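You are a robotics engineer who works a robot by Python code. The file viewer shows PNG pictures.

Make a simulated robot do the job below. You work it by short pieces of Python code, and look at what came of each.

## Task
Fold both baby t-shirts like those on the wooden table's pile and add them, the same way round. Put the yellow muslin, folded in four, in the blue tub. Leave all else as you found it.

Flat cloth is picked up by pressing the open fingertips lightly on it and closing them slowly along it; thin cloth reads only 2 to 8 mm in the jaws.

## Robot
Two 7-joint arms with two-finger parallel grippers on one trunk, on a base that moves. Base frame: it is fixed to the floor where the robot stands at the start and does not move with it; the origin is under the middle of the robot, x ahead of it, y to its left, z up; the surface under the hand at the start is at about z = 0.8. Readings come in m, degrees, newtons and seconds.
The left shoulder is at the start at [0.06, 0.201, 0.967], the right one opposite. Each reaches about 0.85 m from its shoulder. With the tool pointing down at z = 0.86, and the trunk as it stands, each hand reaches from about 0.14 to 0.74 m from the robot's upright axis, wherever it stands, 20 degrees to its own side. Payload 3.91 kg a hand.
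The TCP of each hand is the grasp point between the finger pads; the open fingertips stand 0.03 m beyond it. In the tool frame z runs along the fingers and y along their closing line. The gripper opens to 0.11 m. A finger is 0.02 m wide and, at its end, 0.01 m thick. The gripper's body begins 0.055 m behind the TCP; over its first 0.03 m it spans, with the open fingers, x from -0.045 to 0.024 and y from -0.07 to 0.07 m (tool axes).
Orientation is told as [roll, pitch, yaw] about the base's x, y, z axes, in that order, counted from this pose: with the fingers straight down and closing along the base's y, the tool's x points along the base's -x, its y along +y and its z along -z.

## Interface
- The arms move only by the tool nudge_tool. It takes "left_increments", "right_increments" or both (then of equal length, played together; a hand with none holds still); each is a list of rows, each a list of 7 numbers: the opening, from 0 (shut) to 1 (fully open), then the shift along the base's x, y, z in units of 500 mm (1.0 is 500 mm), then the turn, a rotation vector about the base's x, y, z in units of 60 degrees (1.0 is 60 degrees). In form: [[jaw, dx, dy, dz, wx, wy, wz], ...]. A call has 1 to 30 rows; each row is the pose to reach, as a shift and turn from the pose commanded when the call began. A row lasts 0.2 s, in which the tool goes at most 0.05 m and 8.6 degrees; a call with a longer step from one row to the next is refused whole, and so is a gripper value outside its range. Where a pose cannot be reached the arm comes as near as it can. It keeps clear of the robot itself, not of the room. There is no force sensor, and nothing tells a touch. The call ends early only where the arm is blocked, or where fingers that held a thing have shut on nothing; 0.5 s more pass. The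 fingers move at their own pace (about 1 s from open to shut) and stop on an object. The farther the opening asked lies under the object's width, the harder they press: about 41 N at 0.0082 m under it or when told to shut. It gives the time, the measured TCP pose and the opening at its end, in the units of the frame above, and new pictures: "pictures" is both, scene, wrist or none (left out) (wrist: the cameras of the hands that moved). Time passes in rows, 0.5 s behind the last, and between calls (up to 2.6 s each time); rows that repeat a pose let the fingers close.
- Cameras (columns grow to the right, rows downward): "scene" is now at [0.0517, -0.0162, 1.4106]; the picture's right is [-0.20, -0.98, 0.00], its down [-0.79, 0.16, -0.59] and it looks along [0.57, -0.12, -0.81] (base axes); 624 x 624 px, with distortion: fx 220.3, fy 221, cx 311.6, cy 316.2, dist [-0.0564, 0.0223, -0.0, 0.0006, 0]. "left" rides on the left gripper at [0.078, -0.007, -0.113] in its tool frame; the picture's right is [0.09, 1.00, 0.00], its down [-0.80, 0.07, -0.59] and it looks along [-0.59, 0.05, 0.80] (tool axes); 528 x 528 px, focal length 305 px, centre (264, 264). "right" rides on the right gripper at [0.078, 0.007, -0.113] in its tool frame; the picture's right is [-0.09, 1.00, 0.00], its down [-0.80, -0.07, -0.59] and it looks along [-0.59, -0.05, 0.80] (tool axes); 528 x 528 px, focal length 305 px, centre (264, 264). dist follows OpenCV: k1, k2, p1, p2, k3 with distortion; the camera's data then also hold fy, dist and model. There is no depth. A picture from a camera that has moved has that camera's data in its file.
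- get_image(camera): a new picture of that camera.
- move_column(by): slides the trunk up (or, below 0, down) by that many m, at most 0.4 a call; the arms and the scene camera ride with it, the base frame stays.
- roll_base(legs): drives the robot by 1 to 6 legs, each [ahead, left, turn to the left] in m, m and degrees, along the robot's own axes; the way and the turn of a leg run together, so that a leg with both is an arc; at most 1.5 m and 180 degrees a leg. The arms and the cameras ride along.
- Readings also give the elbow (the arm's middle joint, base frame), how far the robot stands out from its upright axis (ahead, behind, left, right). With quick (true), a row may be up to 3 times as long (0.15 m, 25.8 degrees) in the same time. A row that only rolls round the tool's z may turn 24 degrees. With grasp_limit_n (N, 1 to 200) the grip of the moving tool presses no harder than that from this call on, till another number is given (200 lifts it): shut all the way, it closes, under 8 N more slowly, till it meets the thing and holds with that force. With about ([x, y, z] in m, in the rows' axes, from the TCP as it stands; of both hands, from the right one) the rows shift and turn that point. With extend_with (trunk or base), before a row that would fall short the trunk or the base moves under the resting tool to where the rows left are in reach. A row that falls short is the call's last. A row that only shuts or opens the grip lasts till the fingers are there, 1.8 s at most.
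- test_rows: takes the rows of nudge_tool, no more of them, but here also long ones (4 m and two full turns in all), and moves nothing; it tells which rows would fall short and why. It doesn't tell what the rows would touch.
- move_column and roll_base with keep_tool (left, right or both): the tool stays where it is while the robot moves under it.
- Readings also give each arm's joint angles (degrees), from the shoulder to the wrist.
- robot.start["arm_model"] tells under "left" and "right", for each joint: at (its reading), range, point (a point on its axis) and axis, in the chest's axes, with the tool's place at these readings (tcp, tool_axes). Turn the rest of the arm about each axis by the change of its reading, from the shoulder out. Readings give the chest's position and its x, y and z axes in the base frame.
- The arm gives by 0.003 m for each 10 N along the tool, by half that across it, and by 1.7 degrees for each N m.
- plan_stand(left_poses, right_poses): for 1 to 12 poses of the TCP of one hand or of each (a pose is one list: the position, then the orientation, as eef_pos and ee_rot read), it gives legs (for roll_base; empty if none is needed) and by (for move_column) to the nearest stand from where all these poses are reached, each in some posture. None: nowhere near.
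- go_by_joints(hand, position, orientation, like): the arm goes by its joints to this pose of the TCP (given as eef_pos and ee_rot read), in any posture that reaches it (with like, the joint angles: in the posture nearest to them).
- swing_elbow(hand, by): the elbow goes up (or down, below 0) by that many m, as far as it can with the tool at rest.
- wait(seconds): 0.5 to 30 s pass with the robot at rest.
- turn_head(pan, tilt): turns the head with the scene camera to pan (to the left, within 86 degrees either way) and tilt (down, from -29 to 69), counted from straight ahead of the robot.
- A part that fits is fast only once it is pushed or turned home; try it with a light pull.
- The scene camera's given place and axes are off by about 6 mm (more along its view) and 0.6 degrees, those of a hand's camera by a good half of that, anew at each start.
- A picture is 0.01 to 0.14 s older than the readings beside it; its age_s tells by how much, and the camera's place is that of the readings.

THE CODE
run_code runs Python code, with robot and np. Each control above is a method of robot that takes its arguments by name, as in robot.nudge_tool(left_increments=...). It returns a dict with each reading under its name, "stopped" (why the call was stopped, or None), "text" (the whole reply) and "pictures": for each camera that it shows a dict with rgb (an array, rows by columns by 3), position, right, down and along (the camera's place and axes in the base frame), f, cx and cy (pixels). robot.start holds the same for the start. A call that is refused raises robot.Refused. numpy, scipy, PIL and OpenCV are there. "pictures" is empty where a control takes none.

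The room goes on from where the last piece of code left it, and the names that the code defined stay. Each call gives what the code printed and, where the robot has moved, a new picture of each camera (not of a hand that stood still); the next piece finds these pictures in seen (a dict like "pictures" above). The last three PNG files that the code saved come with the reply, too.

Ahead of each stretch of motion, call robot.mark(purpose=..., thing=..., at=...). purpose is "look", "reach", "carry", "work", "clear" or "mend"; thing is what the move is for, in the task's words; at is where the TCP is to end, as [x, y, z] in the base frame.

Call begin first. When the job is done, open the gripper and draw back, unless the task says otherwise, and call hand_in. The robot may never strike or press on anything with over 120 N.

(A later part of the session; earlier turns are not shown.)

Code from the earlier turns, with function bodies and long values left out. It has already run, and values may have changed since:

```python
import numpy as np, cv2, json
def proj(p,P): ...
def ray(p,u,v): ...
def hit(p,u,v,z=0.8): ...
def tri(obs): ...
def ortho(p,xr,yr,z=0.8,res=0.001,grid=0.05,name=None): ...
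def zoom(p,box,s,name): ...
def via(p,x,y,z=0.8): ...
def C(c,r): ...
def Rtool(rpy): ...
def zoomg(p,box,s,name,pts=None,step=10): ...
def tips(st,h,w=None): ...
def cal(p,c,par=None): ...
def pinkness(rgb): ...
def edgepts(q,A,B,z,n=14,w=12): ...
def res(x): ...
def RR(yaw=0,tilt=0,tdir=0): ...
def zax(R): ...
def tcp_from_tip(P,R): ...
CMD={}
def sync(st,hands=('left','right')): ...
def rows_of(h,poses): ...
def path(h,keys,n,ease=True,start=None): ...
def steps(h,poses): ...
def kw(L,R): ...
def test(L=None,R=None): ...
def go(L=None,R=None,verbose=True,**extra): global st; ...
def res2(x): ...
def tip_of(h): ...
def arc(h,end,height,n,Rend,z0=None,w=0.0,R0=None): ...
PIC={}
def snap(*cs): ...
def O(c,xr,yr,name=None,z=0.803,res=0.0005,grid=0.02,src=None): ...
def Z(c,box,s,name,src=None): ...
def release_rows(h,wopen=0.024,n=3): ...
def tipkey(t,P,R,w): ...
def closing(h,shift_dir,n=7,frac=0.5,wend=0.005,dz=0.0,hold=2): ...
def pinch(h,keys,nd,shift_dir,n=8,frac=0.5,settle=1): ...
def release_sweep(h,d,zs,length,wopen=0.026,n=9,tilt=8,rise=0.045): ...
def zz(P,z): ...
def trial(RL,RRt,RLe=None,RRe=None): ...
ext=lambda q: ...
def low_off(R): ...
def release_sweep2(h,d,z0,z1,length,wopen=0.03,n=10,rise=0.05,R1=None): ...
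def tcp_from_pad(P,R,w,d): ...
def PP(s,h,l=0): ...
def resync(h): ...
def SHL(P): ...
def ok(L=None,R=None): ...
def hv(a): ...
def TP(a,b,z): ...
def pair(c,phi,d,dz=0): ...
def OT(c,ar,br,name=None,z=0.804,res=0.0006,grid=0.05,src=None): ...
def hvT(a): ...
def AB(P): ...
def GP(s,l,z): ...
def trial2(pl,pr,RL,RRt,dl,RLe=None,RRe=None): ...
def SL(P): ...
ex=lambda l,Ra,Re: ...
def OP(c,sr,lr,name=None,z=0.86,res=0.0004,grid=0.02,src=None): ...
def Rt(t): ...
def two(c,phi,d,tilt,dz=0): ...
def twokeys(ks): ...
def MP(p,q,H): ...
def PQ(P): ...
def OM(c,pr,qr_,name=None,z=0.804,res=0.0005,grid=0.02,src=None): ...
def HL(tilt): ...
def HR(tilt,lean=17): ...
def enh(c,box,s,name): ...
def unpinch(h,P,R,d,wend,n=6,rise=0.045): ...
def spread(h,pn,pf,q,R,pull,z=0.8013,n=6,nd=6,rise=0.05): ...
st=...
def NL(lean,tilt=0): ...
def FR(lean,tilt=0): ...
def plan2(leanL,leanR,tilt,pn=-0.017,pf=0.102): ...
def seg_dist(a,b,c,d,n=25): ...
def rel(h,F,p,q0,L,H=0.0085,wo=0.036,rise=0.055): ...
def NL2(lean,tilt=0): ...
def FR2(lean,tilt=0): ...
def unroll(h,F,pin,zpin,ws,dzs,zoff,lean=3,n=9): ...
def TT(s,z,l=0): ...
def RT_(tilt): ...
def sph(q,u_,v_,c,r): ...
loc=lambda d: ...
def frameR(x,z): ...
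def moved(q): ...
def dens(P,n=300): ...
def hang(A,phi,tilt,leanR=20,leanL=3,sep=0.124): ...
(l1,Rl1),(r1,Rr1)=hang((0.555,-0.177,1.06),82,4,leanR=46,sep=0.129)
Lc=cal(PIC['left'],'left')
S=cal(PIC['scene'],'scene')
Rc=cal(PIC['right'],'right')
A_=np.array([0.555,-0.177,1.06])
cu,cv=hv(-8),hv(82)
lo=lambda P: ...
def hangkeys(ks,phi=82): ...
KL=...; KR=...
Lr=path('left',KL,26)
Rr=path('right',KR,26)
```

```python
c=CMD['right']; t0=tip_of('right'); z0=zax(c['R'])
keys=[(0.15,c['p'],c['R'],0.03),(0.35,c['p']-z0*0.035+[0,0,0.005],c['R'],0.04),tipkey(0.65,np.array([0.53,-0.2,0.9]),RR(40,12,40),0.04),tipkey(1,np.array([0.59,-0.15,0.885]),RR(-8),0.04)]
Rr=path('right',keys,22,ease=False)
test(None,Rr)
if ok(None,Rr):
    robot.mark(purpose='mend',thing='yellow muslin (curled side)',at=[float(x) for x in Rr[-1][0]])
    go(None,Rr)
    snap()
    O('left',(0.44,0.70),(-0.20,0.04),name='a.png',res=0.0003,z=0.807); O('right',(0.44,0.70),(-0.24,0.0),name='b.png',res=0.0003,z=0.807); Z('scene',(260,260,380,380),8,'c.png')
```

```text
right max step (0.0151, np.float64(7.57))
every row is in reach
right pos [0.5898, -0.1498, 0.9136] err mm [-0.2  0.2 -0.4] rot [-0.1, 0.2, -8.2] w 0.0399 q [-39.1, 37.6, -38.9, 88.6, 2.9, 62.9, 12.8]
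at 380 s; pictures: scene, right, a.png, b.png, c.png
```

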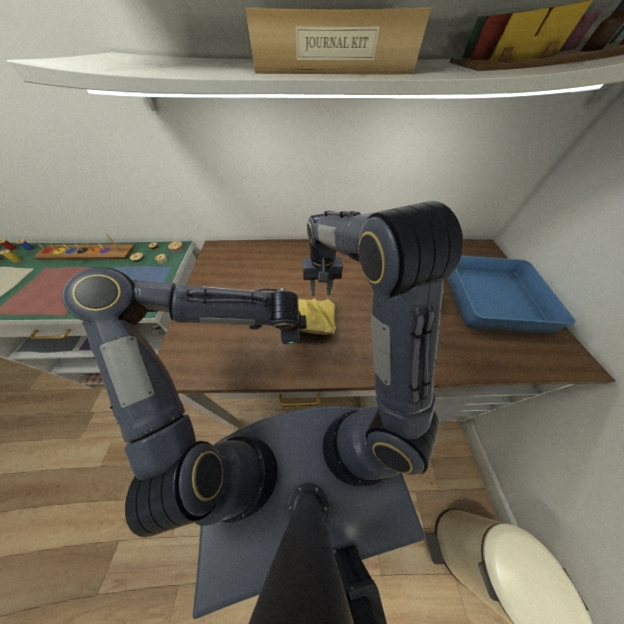

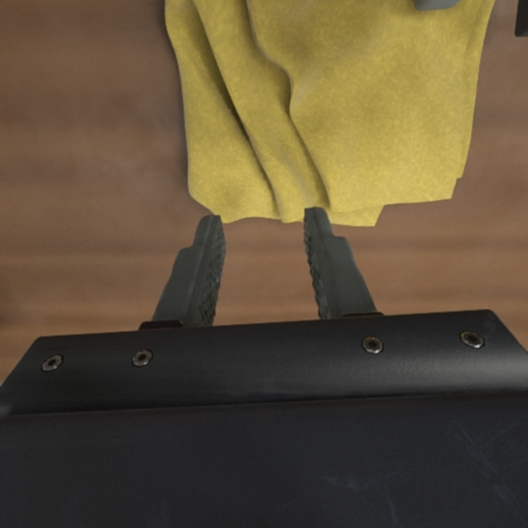

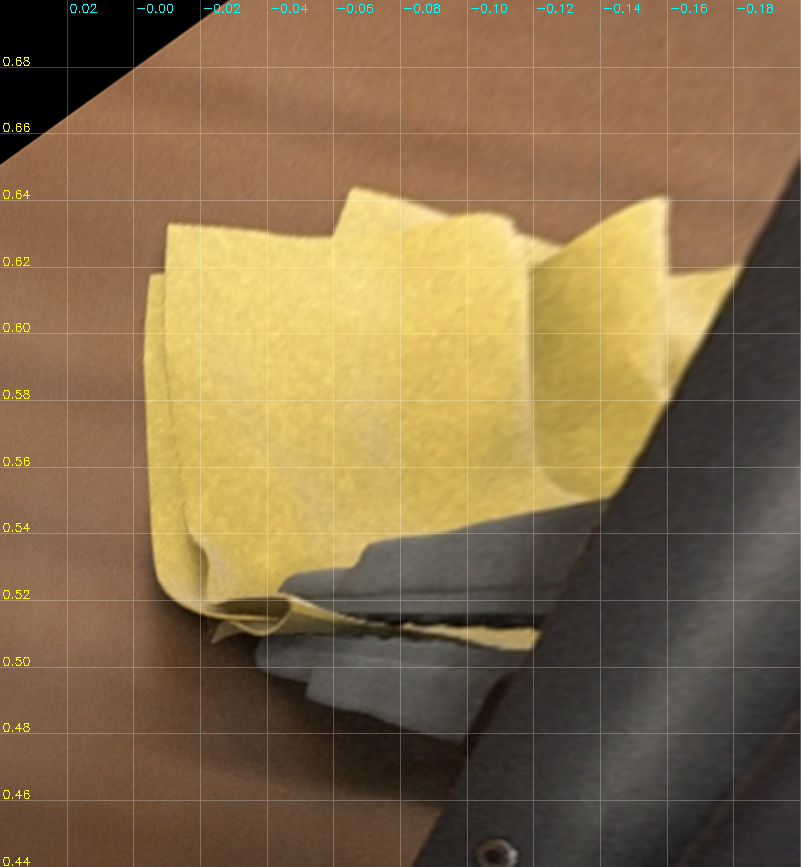

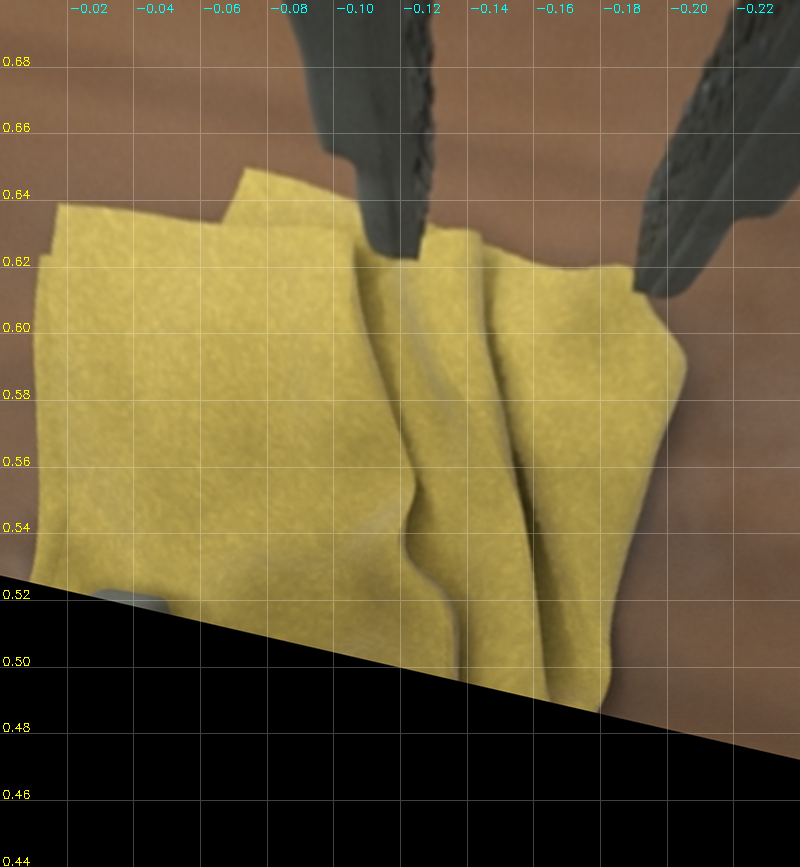

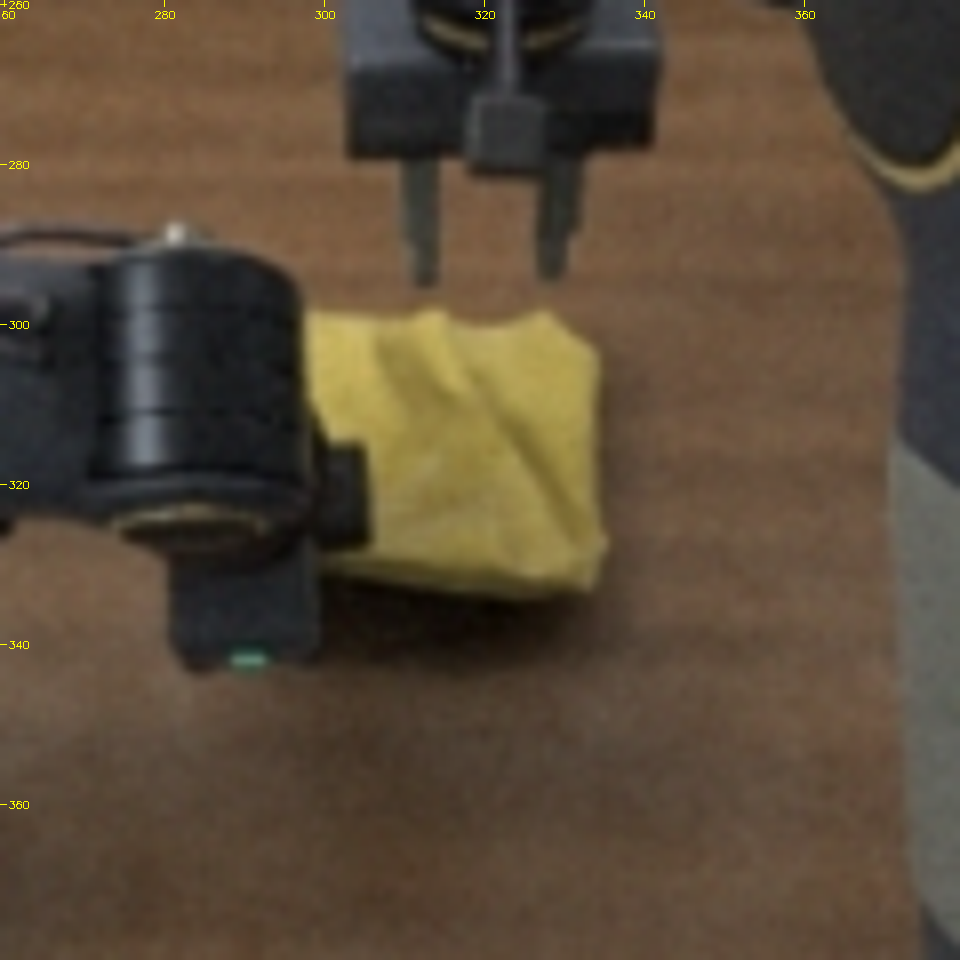

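```python
Lc=cal(PIC['left'],'left'); Rc=cal(PIC['right'],'right')
for n,a,b in(('c4',(458,119),(452,198)),('c3',(441,112),(463,176)),('c2',(441,198),(375,226))):
    X,e=tri([(Lc,*a),(Rc,*b)]); print(n,X.round(4),e)
Z('left',(240,90,480,320),4.4,'a.png'); Z('right',(300,60,510,250),5,'b.png')
```

```text
c4 [ 0.6428 -0.0128  0.7996] [array([ 1.4, -0.4]), array([-0.6, -0.7])]
c3 [ 0.6267 -0.0068  0.7997] [array([ 0.6, -0.2]), array([-0.2, -0.3])]
c2 [ 0.6551 -0.0708  0.7987] [array([ 0.6, -0.1]), array([-0.3, -0.4])]
at 380 s; pictures: a.png, b.png
```

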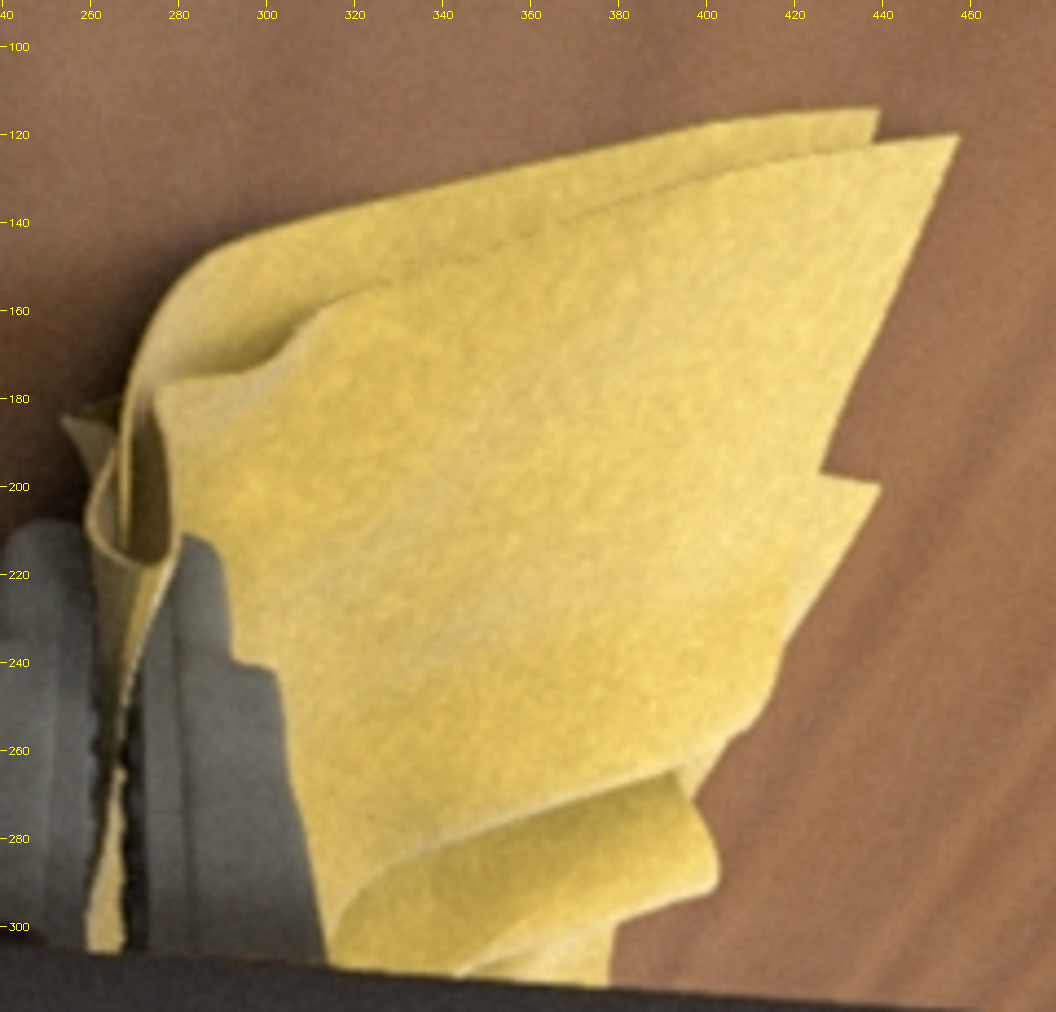

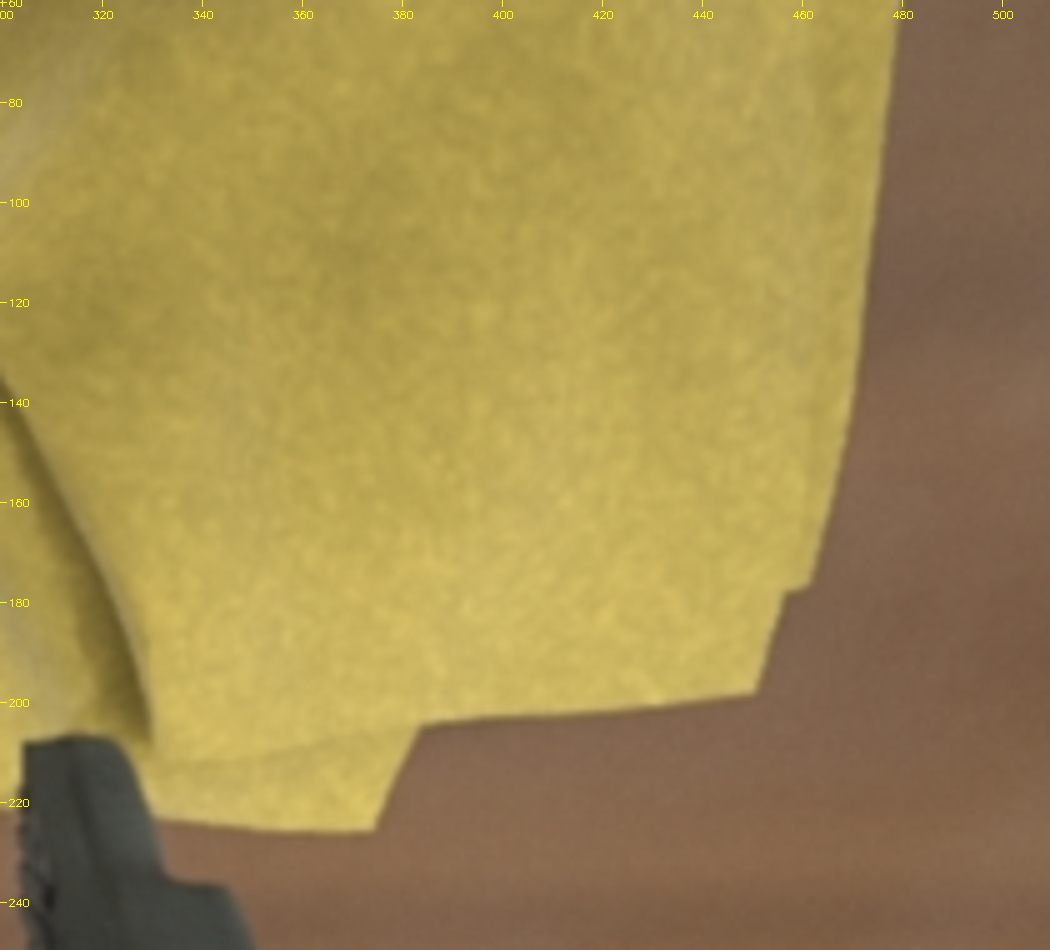

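```python
c=CMD['left']; z0=zax(c['R']); R4=RR(-4); w=0.033
t4=np.array([0.6205,-0.0385,0.8018])
Lr=path('left',[(0.14,c['p']+[0,0,0.002],c['R'],0.03),(0.34,c['p']-z0*0.045+[0,0.004,0.005],c['R'],0.035),tipkey(0.66,np.array([0.53,0.07,0.895]),RR(-55,10,-30),0.035),tipkey(1,np.array([0.59,0.14,0.90]),RR(-6),0.035)],20,ease=False)
Rd=pinch('right',[tipkey(0.65,t4+[0,0,0.03],R4,w),tipkey(1,t4,R4,w)],9,hv(-94),n=7,frac=0.0)
c=CMD['right']; Rr=[(c['p'],c['R'],c['w'])]*10+Rd
Lr+=[Lr[-1]]*(len(Rr)-len(Lr))
test(Lr,Rr)
if ok(Lr,Rr):
    robot.mark(purpose='mend',thing='yellow muslin (top corner, to open it out)',at=[float(x) for x in Rr[-1][0]])
    go(Lr,Rr)
    snap()
    Z('right',(140,100,400,330),4,'a.png')
```

```text
left max step (0.0233, np.float64(7.35))
right max step (0.029, np.float64(0.84))
every row is in reach
left pos [0.5889, 0.1401, 0.9296] err mm [-1.1  0.1  0.6] rot [0.0, 0.0, -5.9] w 0.0346 q [20.7, 43.5, 56.8, 87.6, -52.8, 83.7, 40.0]
right pos [0.6201, -0.0374, 0.8325] err mm [-0.4  1.1  1.7] rot [0.1, -0.1, -4.1] w 0.0021 q [-40.3, 55.3, -32.5, 79.9, 8.7, 56.5, 17.6]
at 390 s; pictures: scene, right, left, a.png
```

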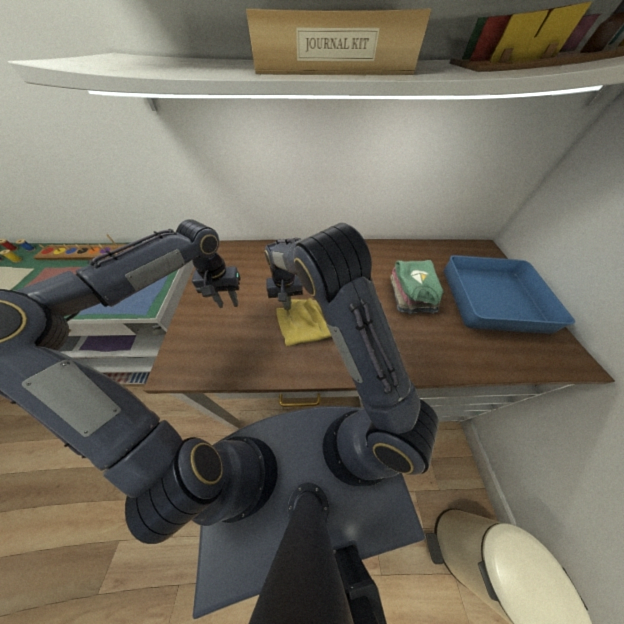

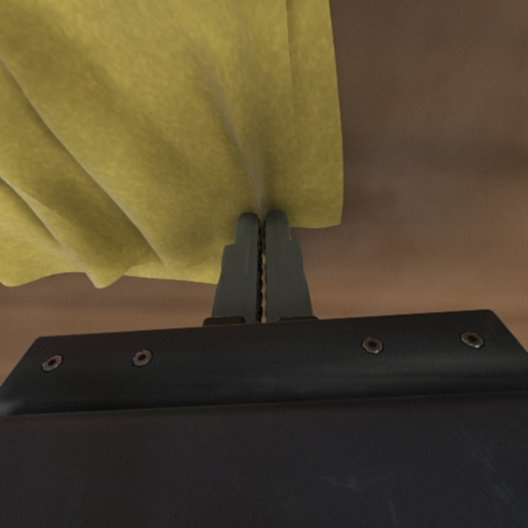

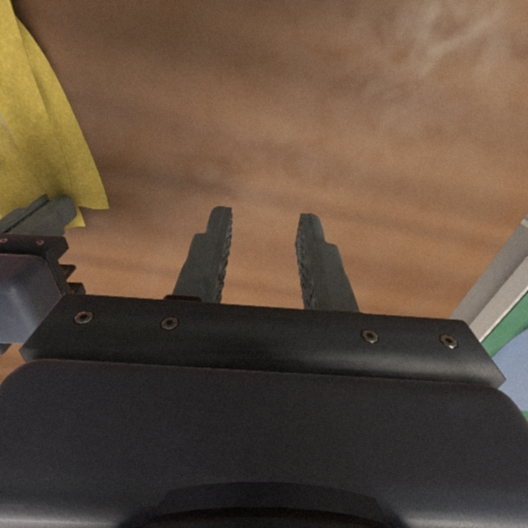

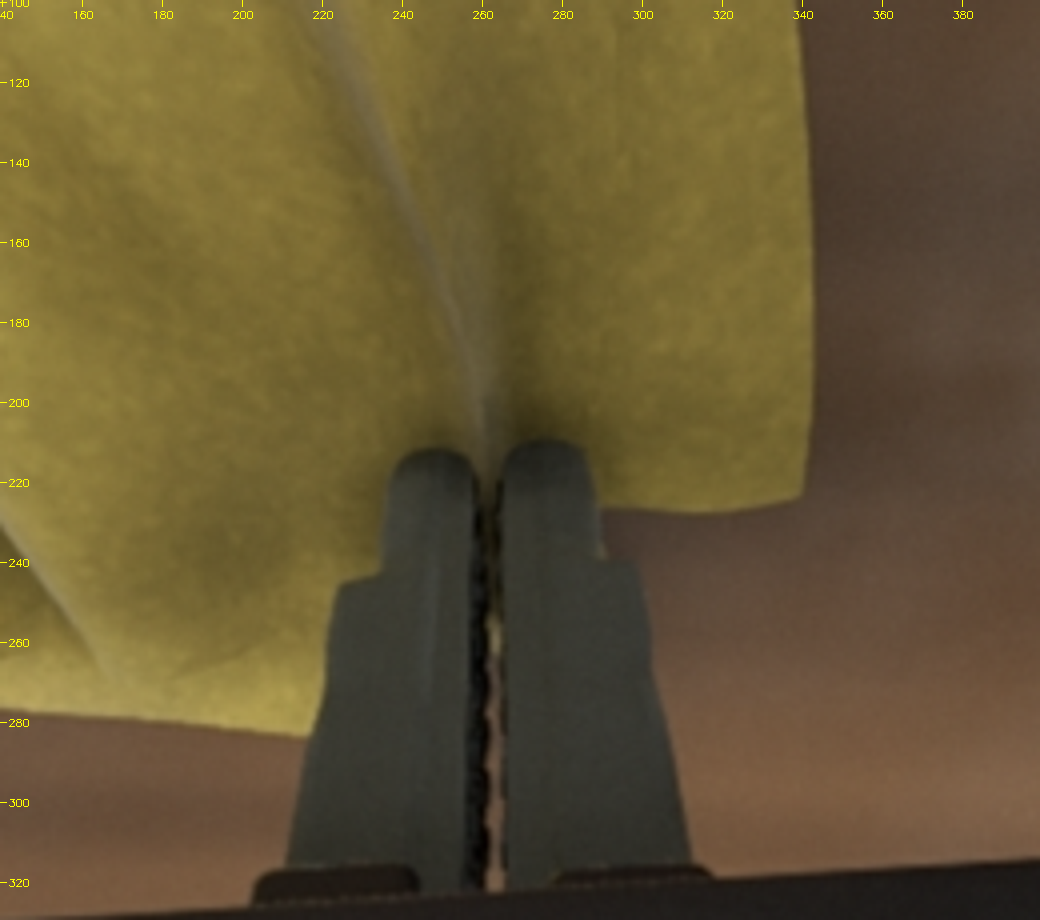

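```python
Rr=path('right',[tipkey(0.3,np.array([0.612,-0.07,0.86]),RR(10),0),tipkey(1,np.array([0.565,-0.215,0.90]),RR(60,10,90),0)],14)
Ld=path('left',[tipkey(1,np.array([0.61,-0.012,0.84]),RR(-48),0.034)],10)
c=CMD['left']; Lr=[(c['p'],c['R'],c['w'])]*4+Ld
if ok(Lr,Rr):
    robot.mark(purpose='mend',thing='yellow muslin (open it out)',at=[float(x) for x in Rr[-1][0]])
    go(Lr,Rr)
    snap()
    O('left',(0.54,0.68),(-0.10,0.04),name='a.png',res=0.0002,z=0.803); Z('scene',(250,250,380,380),7,'c.png')
```

```text
left pos [0.6092, -0.0119, 0.8694] err mm [-0.8  0.1  0.4] rot [0.1, 0.1, -48.2] w 0.0346 q [1.1, 63.2, 54.4, 75.6, -62.8, 84.3, 12.4]
right pos [0.565, -0.2198, 0.9285] err mm [ 0.   0.2 -0.1] rot [4.9, -8.6, 59.4] w 0.0019 q [-17.4, 24.0, -21.8, 93.6, -1.7, 63.3, -61.7]
at 394 s; pictures: scene, right, left, a.png, c.png
```

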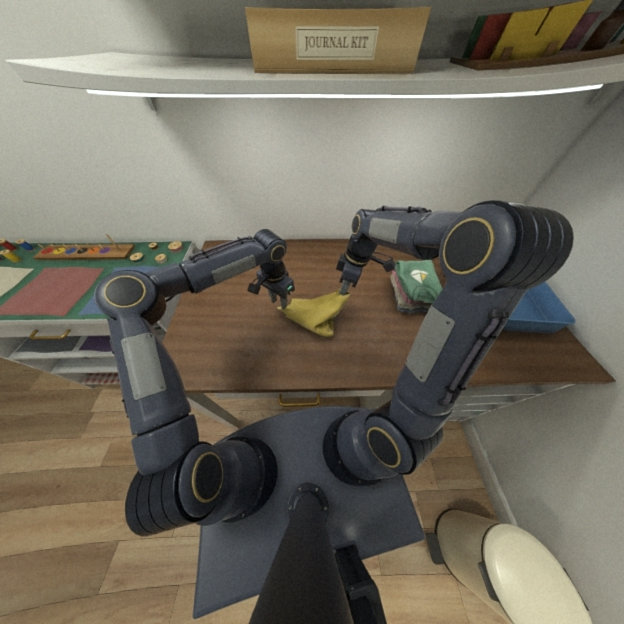

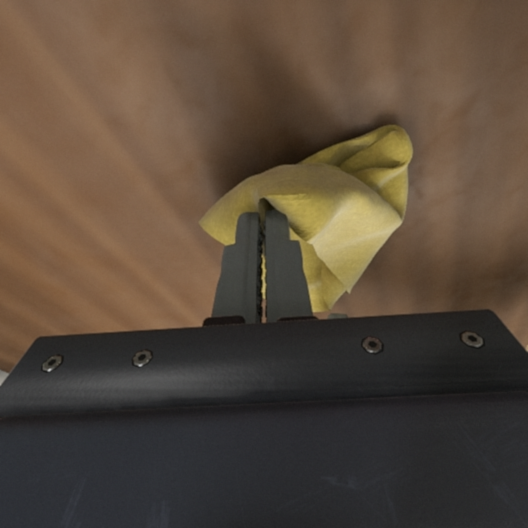

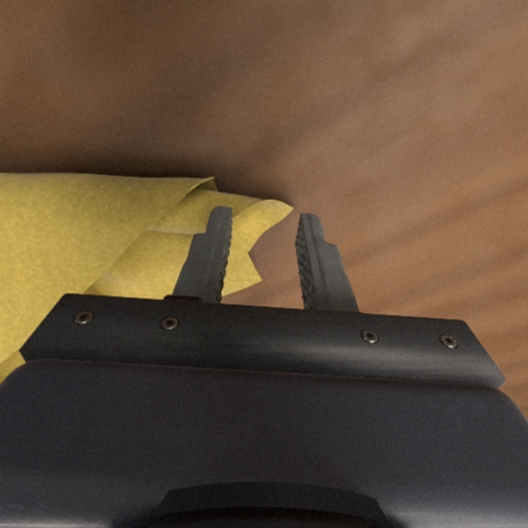

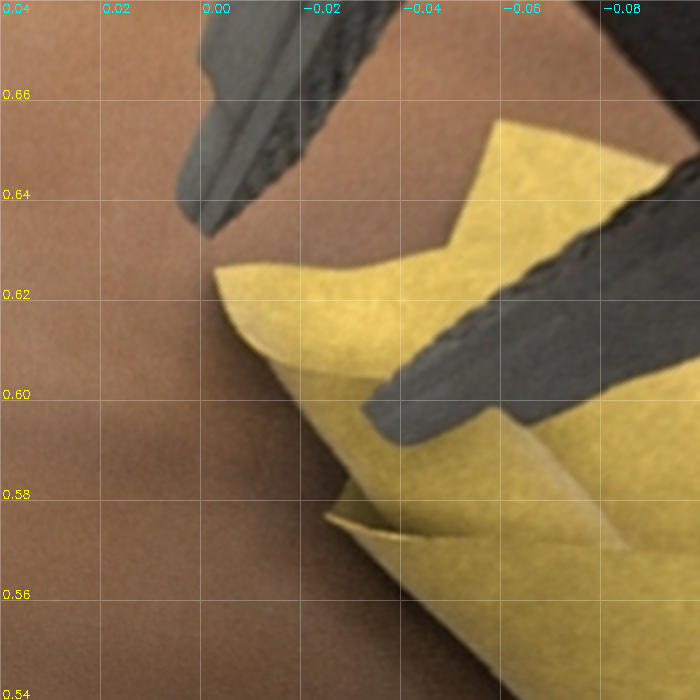

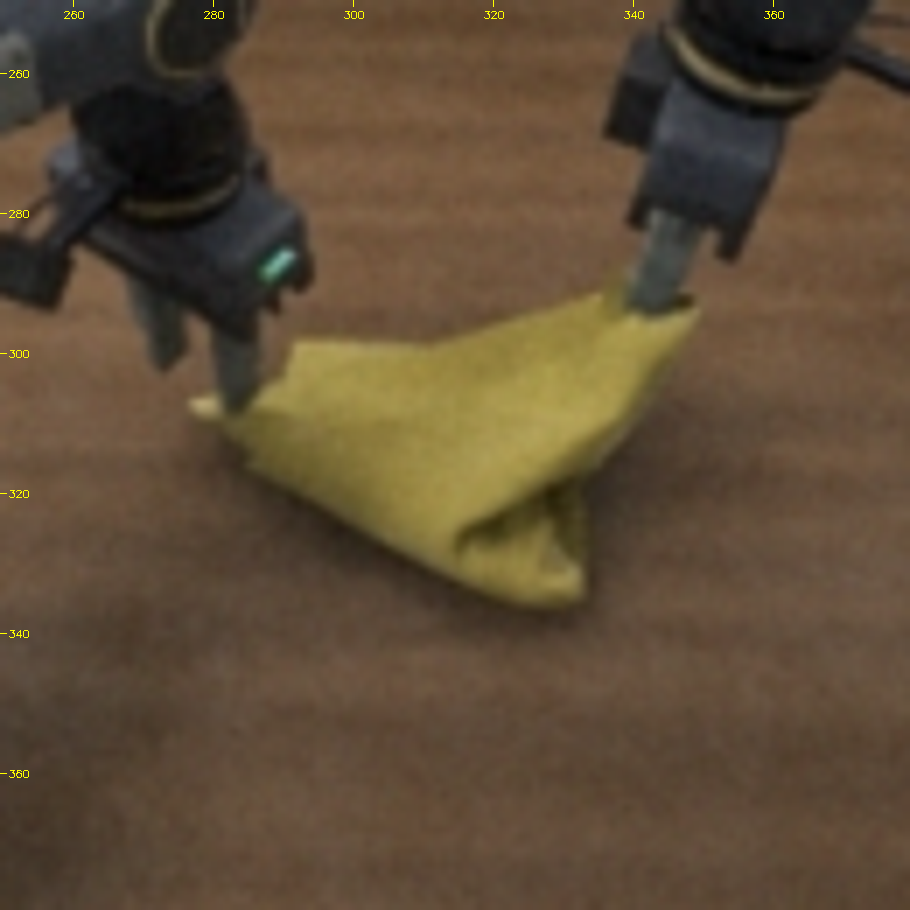

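```python
Lc=cal(PIC['left'],'left'); S=cal(PIC['scene'],'scene')
for n,a,b in(('c3',(293.5,207.5),(276.5,307.3)),('fold',(213,177),(284.5,316)),('c2',(262,280),(291.5,298.5))):
    X,e=tri([(Lc,*a),(S,*b)]); print(n,X.round(4),e)
Z('left',(130,150,330,310),5.2,'a.png'); Z('scene',(265,285,315,330),18,'b.png')
```

```text
c3 [ 0.6251 -0.0014  0.804 ] [array([ 0.3, -1.6]), array([ 0.2, -0.2])]
fold [ 0.5761 -0.0228  0.8102] [array([-0.1,  0.5]), array([-0.1,  0.1])]
c2 [ 0.6567 -0.0598  0.8009] [array([-0.2, -1. ]), array([ 0. , -0.2])]
at 394 s; pictures: a.png, b.png
```

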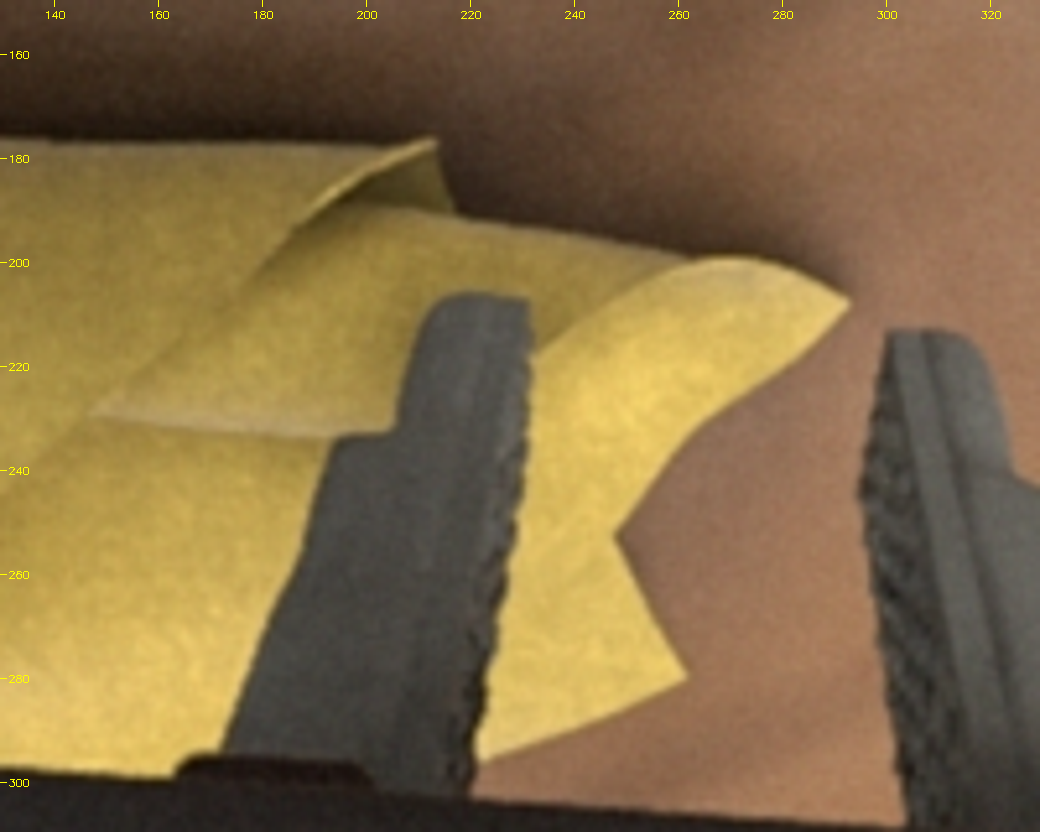

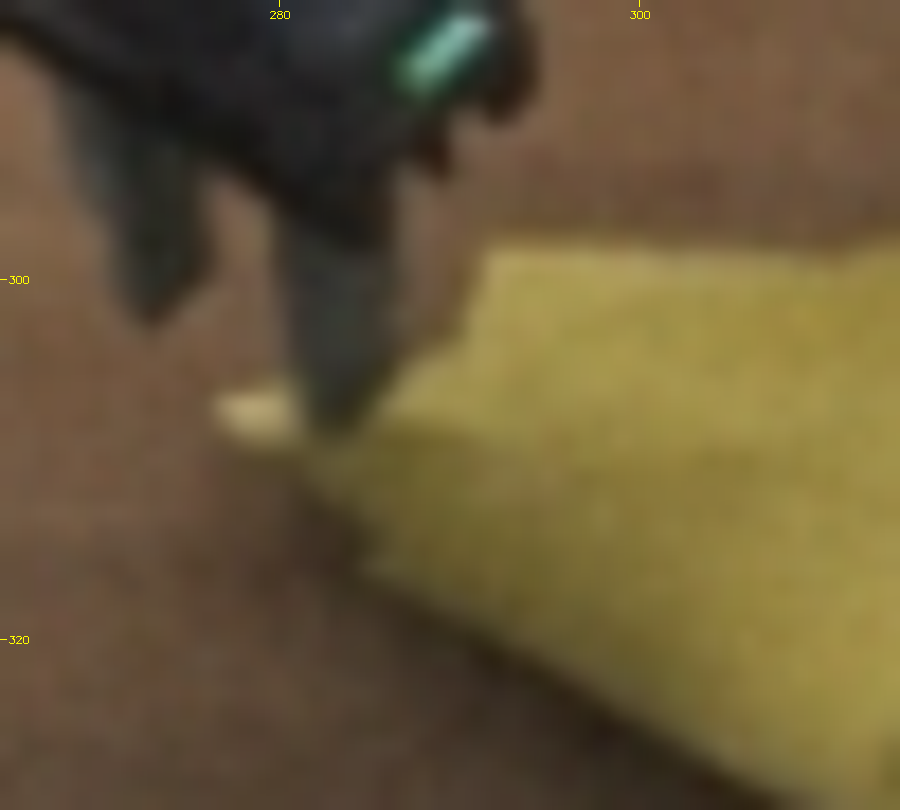

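```python
w=0.046; R3=RR(-115)
t3=zz(np.array([0.6255,-0.002,0])+hv(243)*0.018,0.8008)
Lr=pinch('left',[tipkey(0.7,t3+[0,0,0.022],R3,w),tipkey(1,t3,R3,w)],15,hv(-25),n=7,frac=0.0)
if ok(Lr,None):
    robot.mark(purpose='mend',thing='yellow muslin (second corner)',at=[float(x) for x in Lr[-1][0]])
    go(Lr,None)
    snap()
    Z('left',(140,100,400,330),4,'a.png')
```

```text
left pos [0.6166, -0.0177, 0.8308] err mm [-0.7  0.3  1. ] rot [-0.2, 0.1, -114.8] w 0.0017 q [3.6, 70.8, 58.9, 74.9, -71.2, 85.1, -52.2]
at 405 s; pictures: scene, left, a.png
```

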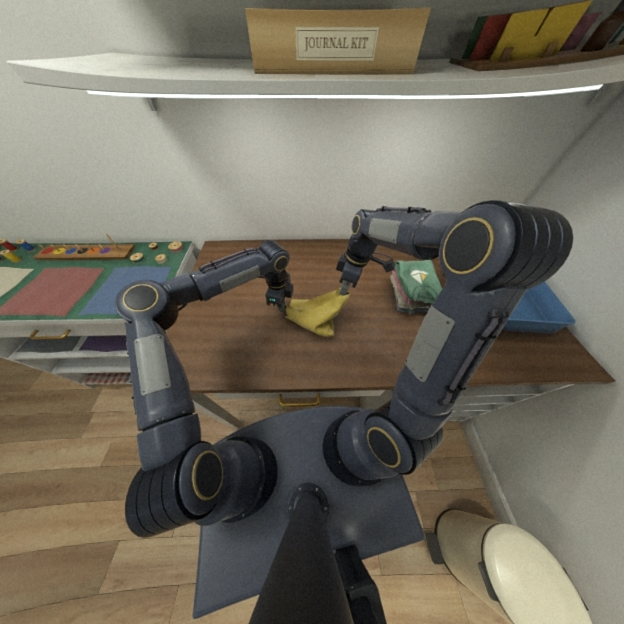

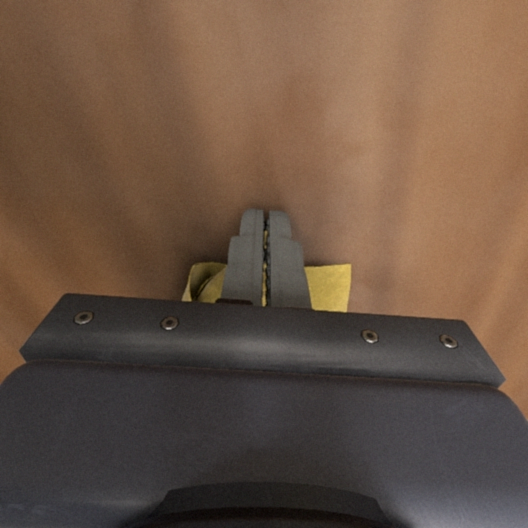

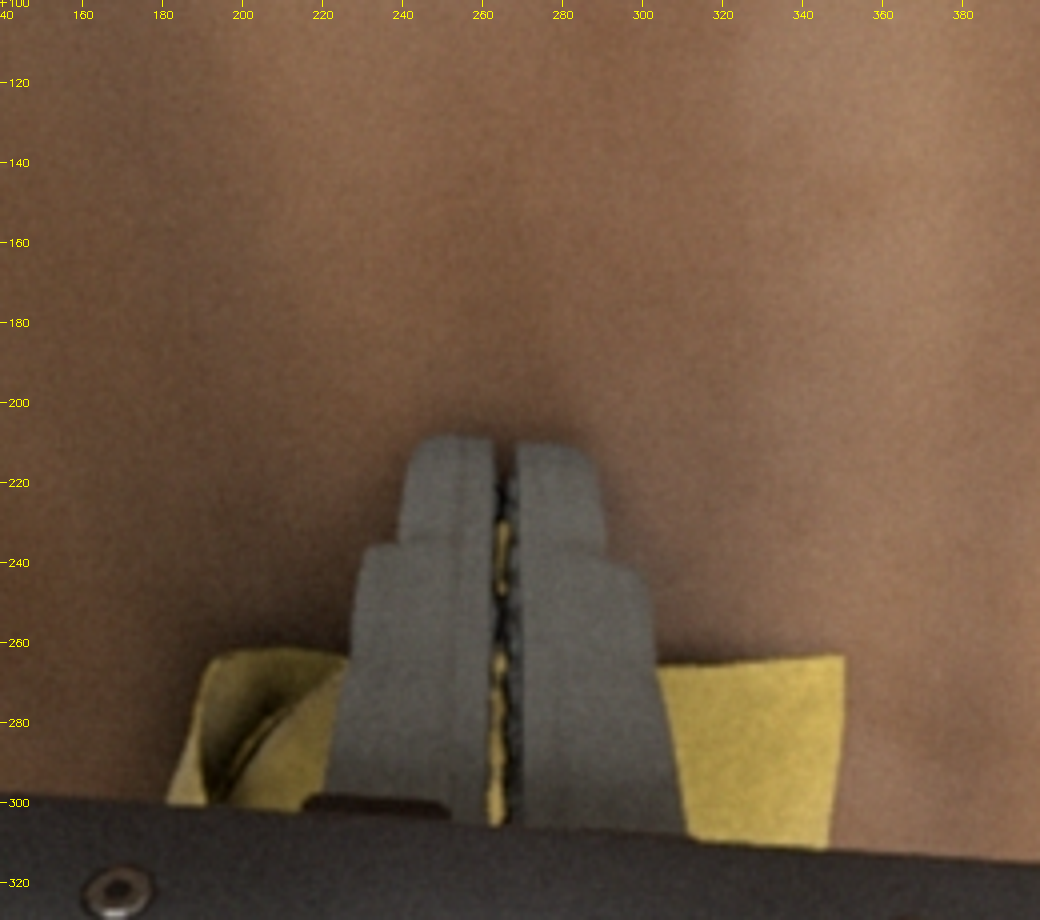

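```python
robot.mark(purpose='mend',thing='yellow muslin (lift and spread)',at=[0.617,-0.018,0.95])
b0={h:np.array(st[h+'_eef_pos']) for h in('left','right')}
st=robot.move_column(by=0.12)
for h in('left','right'):
    print(h,np.array(st[h+'_eef_pos'])-b0[h],st[h+'_gripper_width']); CMD[h]['p']=CMD[h]['p']+[0,0,0.12]
print(st['chest position'],st['stopped'])
N0=np.array([0.525,-0.02,0])
def GL(tilt): return RR(0,tilt,-25)*RR(-115)
def GR(tilt): return RR(0,tilt,-25)*RR(155)
KL=[tipkey(0.45,MP(0.045,0.10,0.26),GL(15),0),tipkey(1,MP(0.0,0.135,0.355),GL(30),0)]
KR=[tipkey(0.45,MP(0.05,-0.145,0.29),RR(0,15,-25)*RR(110),0),tipkey(1,MP(0.0,-0.13,0.355),GR(30),0)]
Lr=path('left',KL,18); Rr=path('right',KR,18)
test(Lr,Rr)
```

```text
left [ 0.     -0.0005  0.1189] 0.0017
right [-0.0005 -0.0001  0.1192] 0.0019
[0.0948, -0.0005, 1.0866] None
left max step (0.0212, np.float64(2.23))
right max step (0.0145, np.float64(8.21))
every row is in reach
at 407 s; pictures: scene, right, left
```

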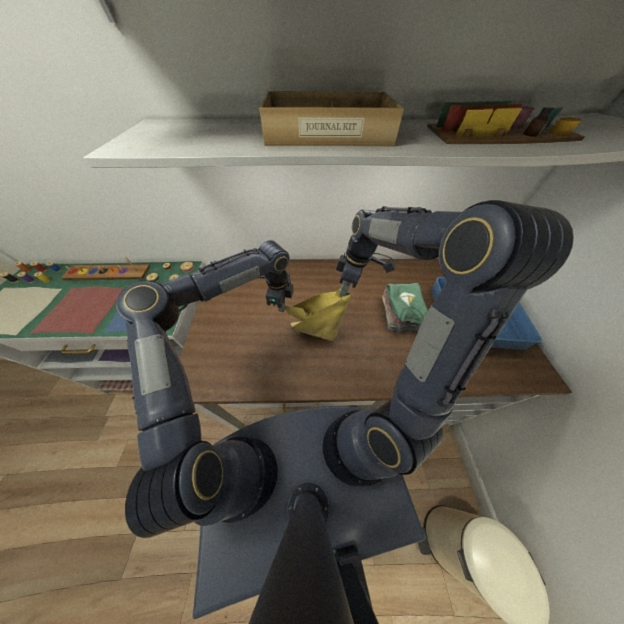

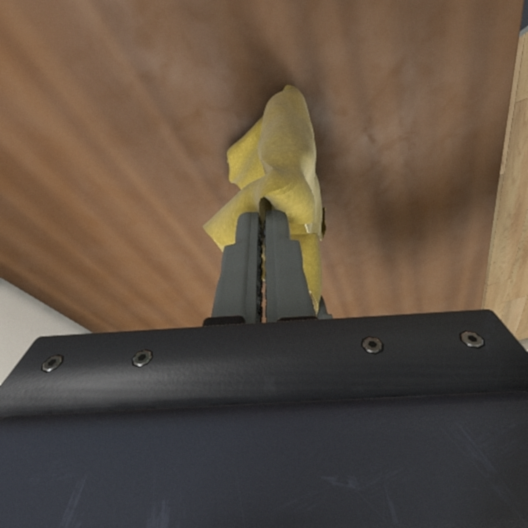

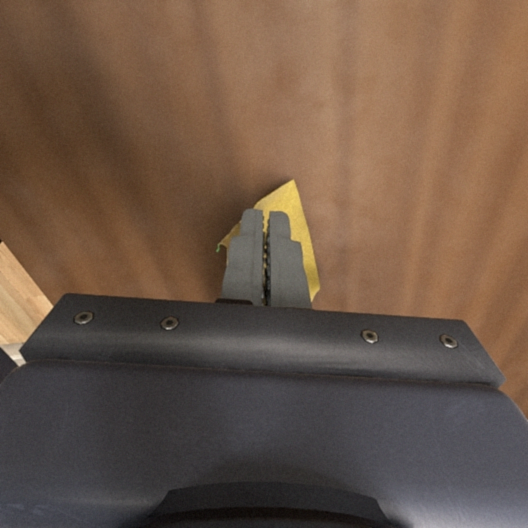

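```python
way=[(-0.035,0.31,28),(0.07,0.25,20),(0.20,0.13,8),(0.1,0.12,10),(-0.01,0.015,3)]
LB=[(tcp_from_tip(MP(p,0.138,H),GL(t)),GL(t),0.0) for p,H,t in way]; RB=[(tcp_from_tip(MP(p,-0.135,H),GR(t)),GR(t),0.0) for p,H,t in way]
tt_=robot.test_rows(**kw(Lr+LB,Rr+RB))['text']; print(tt_)
if tt_.startswith('every') and ok(Lr,Rr):
    robot.mark(purpose='mend',thing='yellow muslin (lift and spread)',at=[float(x) for x in Rr[-1][0]])
    go(Lr,Rr)
    snap()
    Z('scene',(190,220,400,400),5,'a.png')
```

```text
every row is in reach
left pos [0.5678, 0.1085, 1.1833] err mm [-1.1  0.   1.2] rot [29.9, -0.1, -115.0] w 0.0017 q [38.2, 36.5, 91.9, 98.3, -63.4, 76.2, -56.8]
right pos [0.4569, -0.132, 1.1818] err mm [-0.  -0.3 -0.3] rot [0.2, 29.9, 154.9] w 0.0019 q [-45.9, 0.5, -2.4, 112.1, -44.2, 74.3, -101.1]
at 413 s; pictures: scene, right, left, a.png
```

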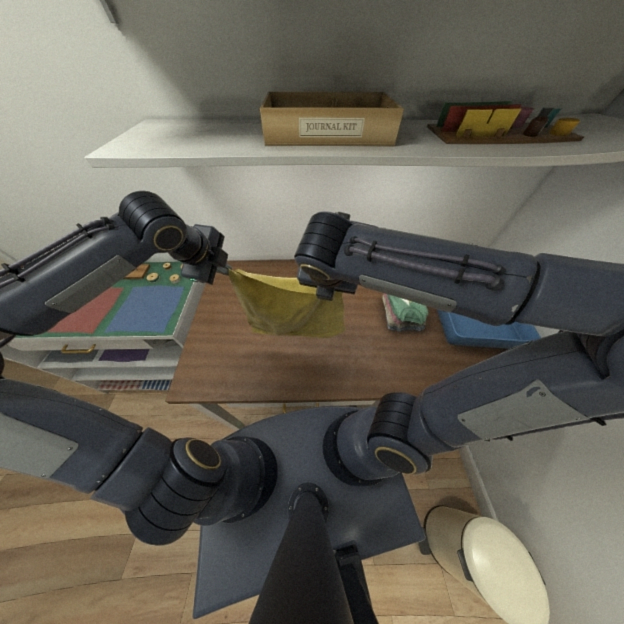

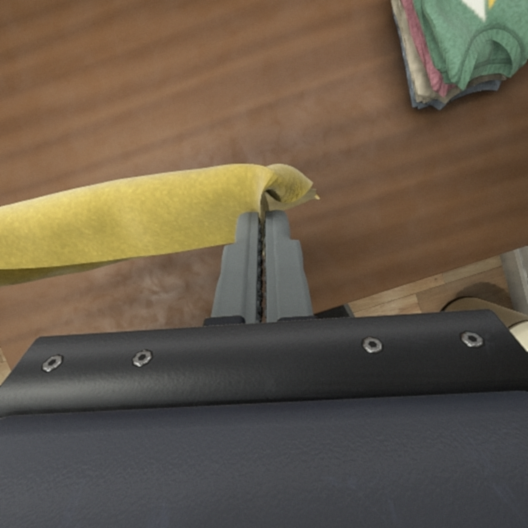

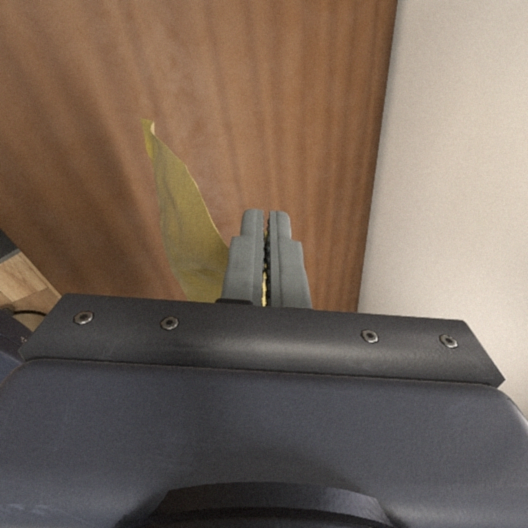

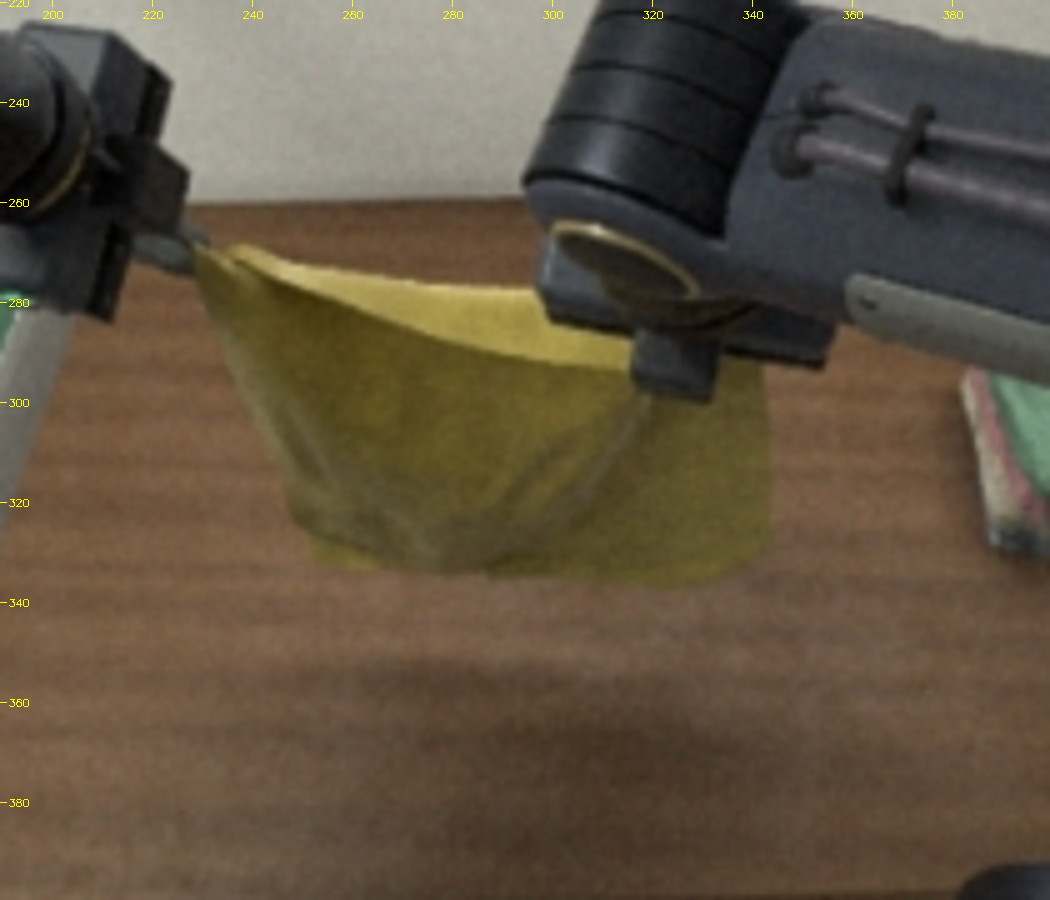

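```python
snap()
S=cal(PIC['scene'],'scene'); Lc=cal(PIC['left'],'left'); Rc=cal(PIC['right'],'right')
Z('left',(110,90,300,310),4.6,'a.png'); Z('scene',(220,255,360,350),7.5,'b.png'); Z('right',(0,120,340,320),3,'c.png')
X,e=tri([(S,252,331),(Lc,146,120)]); print(PQ(X),e)
for H in (0.04,0.06): print([PQ(hit(S,u_,v_,0.802+H)).tolist() for u_,v_ in((252,331),(290,335),(325,336),(344,329))])
```

```text
[-0.0038  0.1283  0.0747] [array([ 0.4, -0.5]), array([-1.8, -0.9])]
[[0.0125, 0.1441, 0.04], [0.0283, 0.0009, 0.04], [0.0534, -0.1257, 0.04], [0.0994, -0.1898, 0.04]]
[[0.0019, 0.1354, 0.06], [0.0173, -0.0038, 0.06], [0.0417, -0.1267, 0.06], [0.0863, -0.189, 0.06]]
at 414 s; pictures: a.png, b.png, c.png
```

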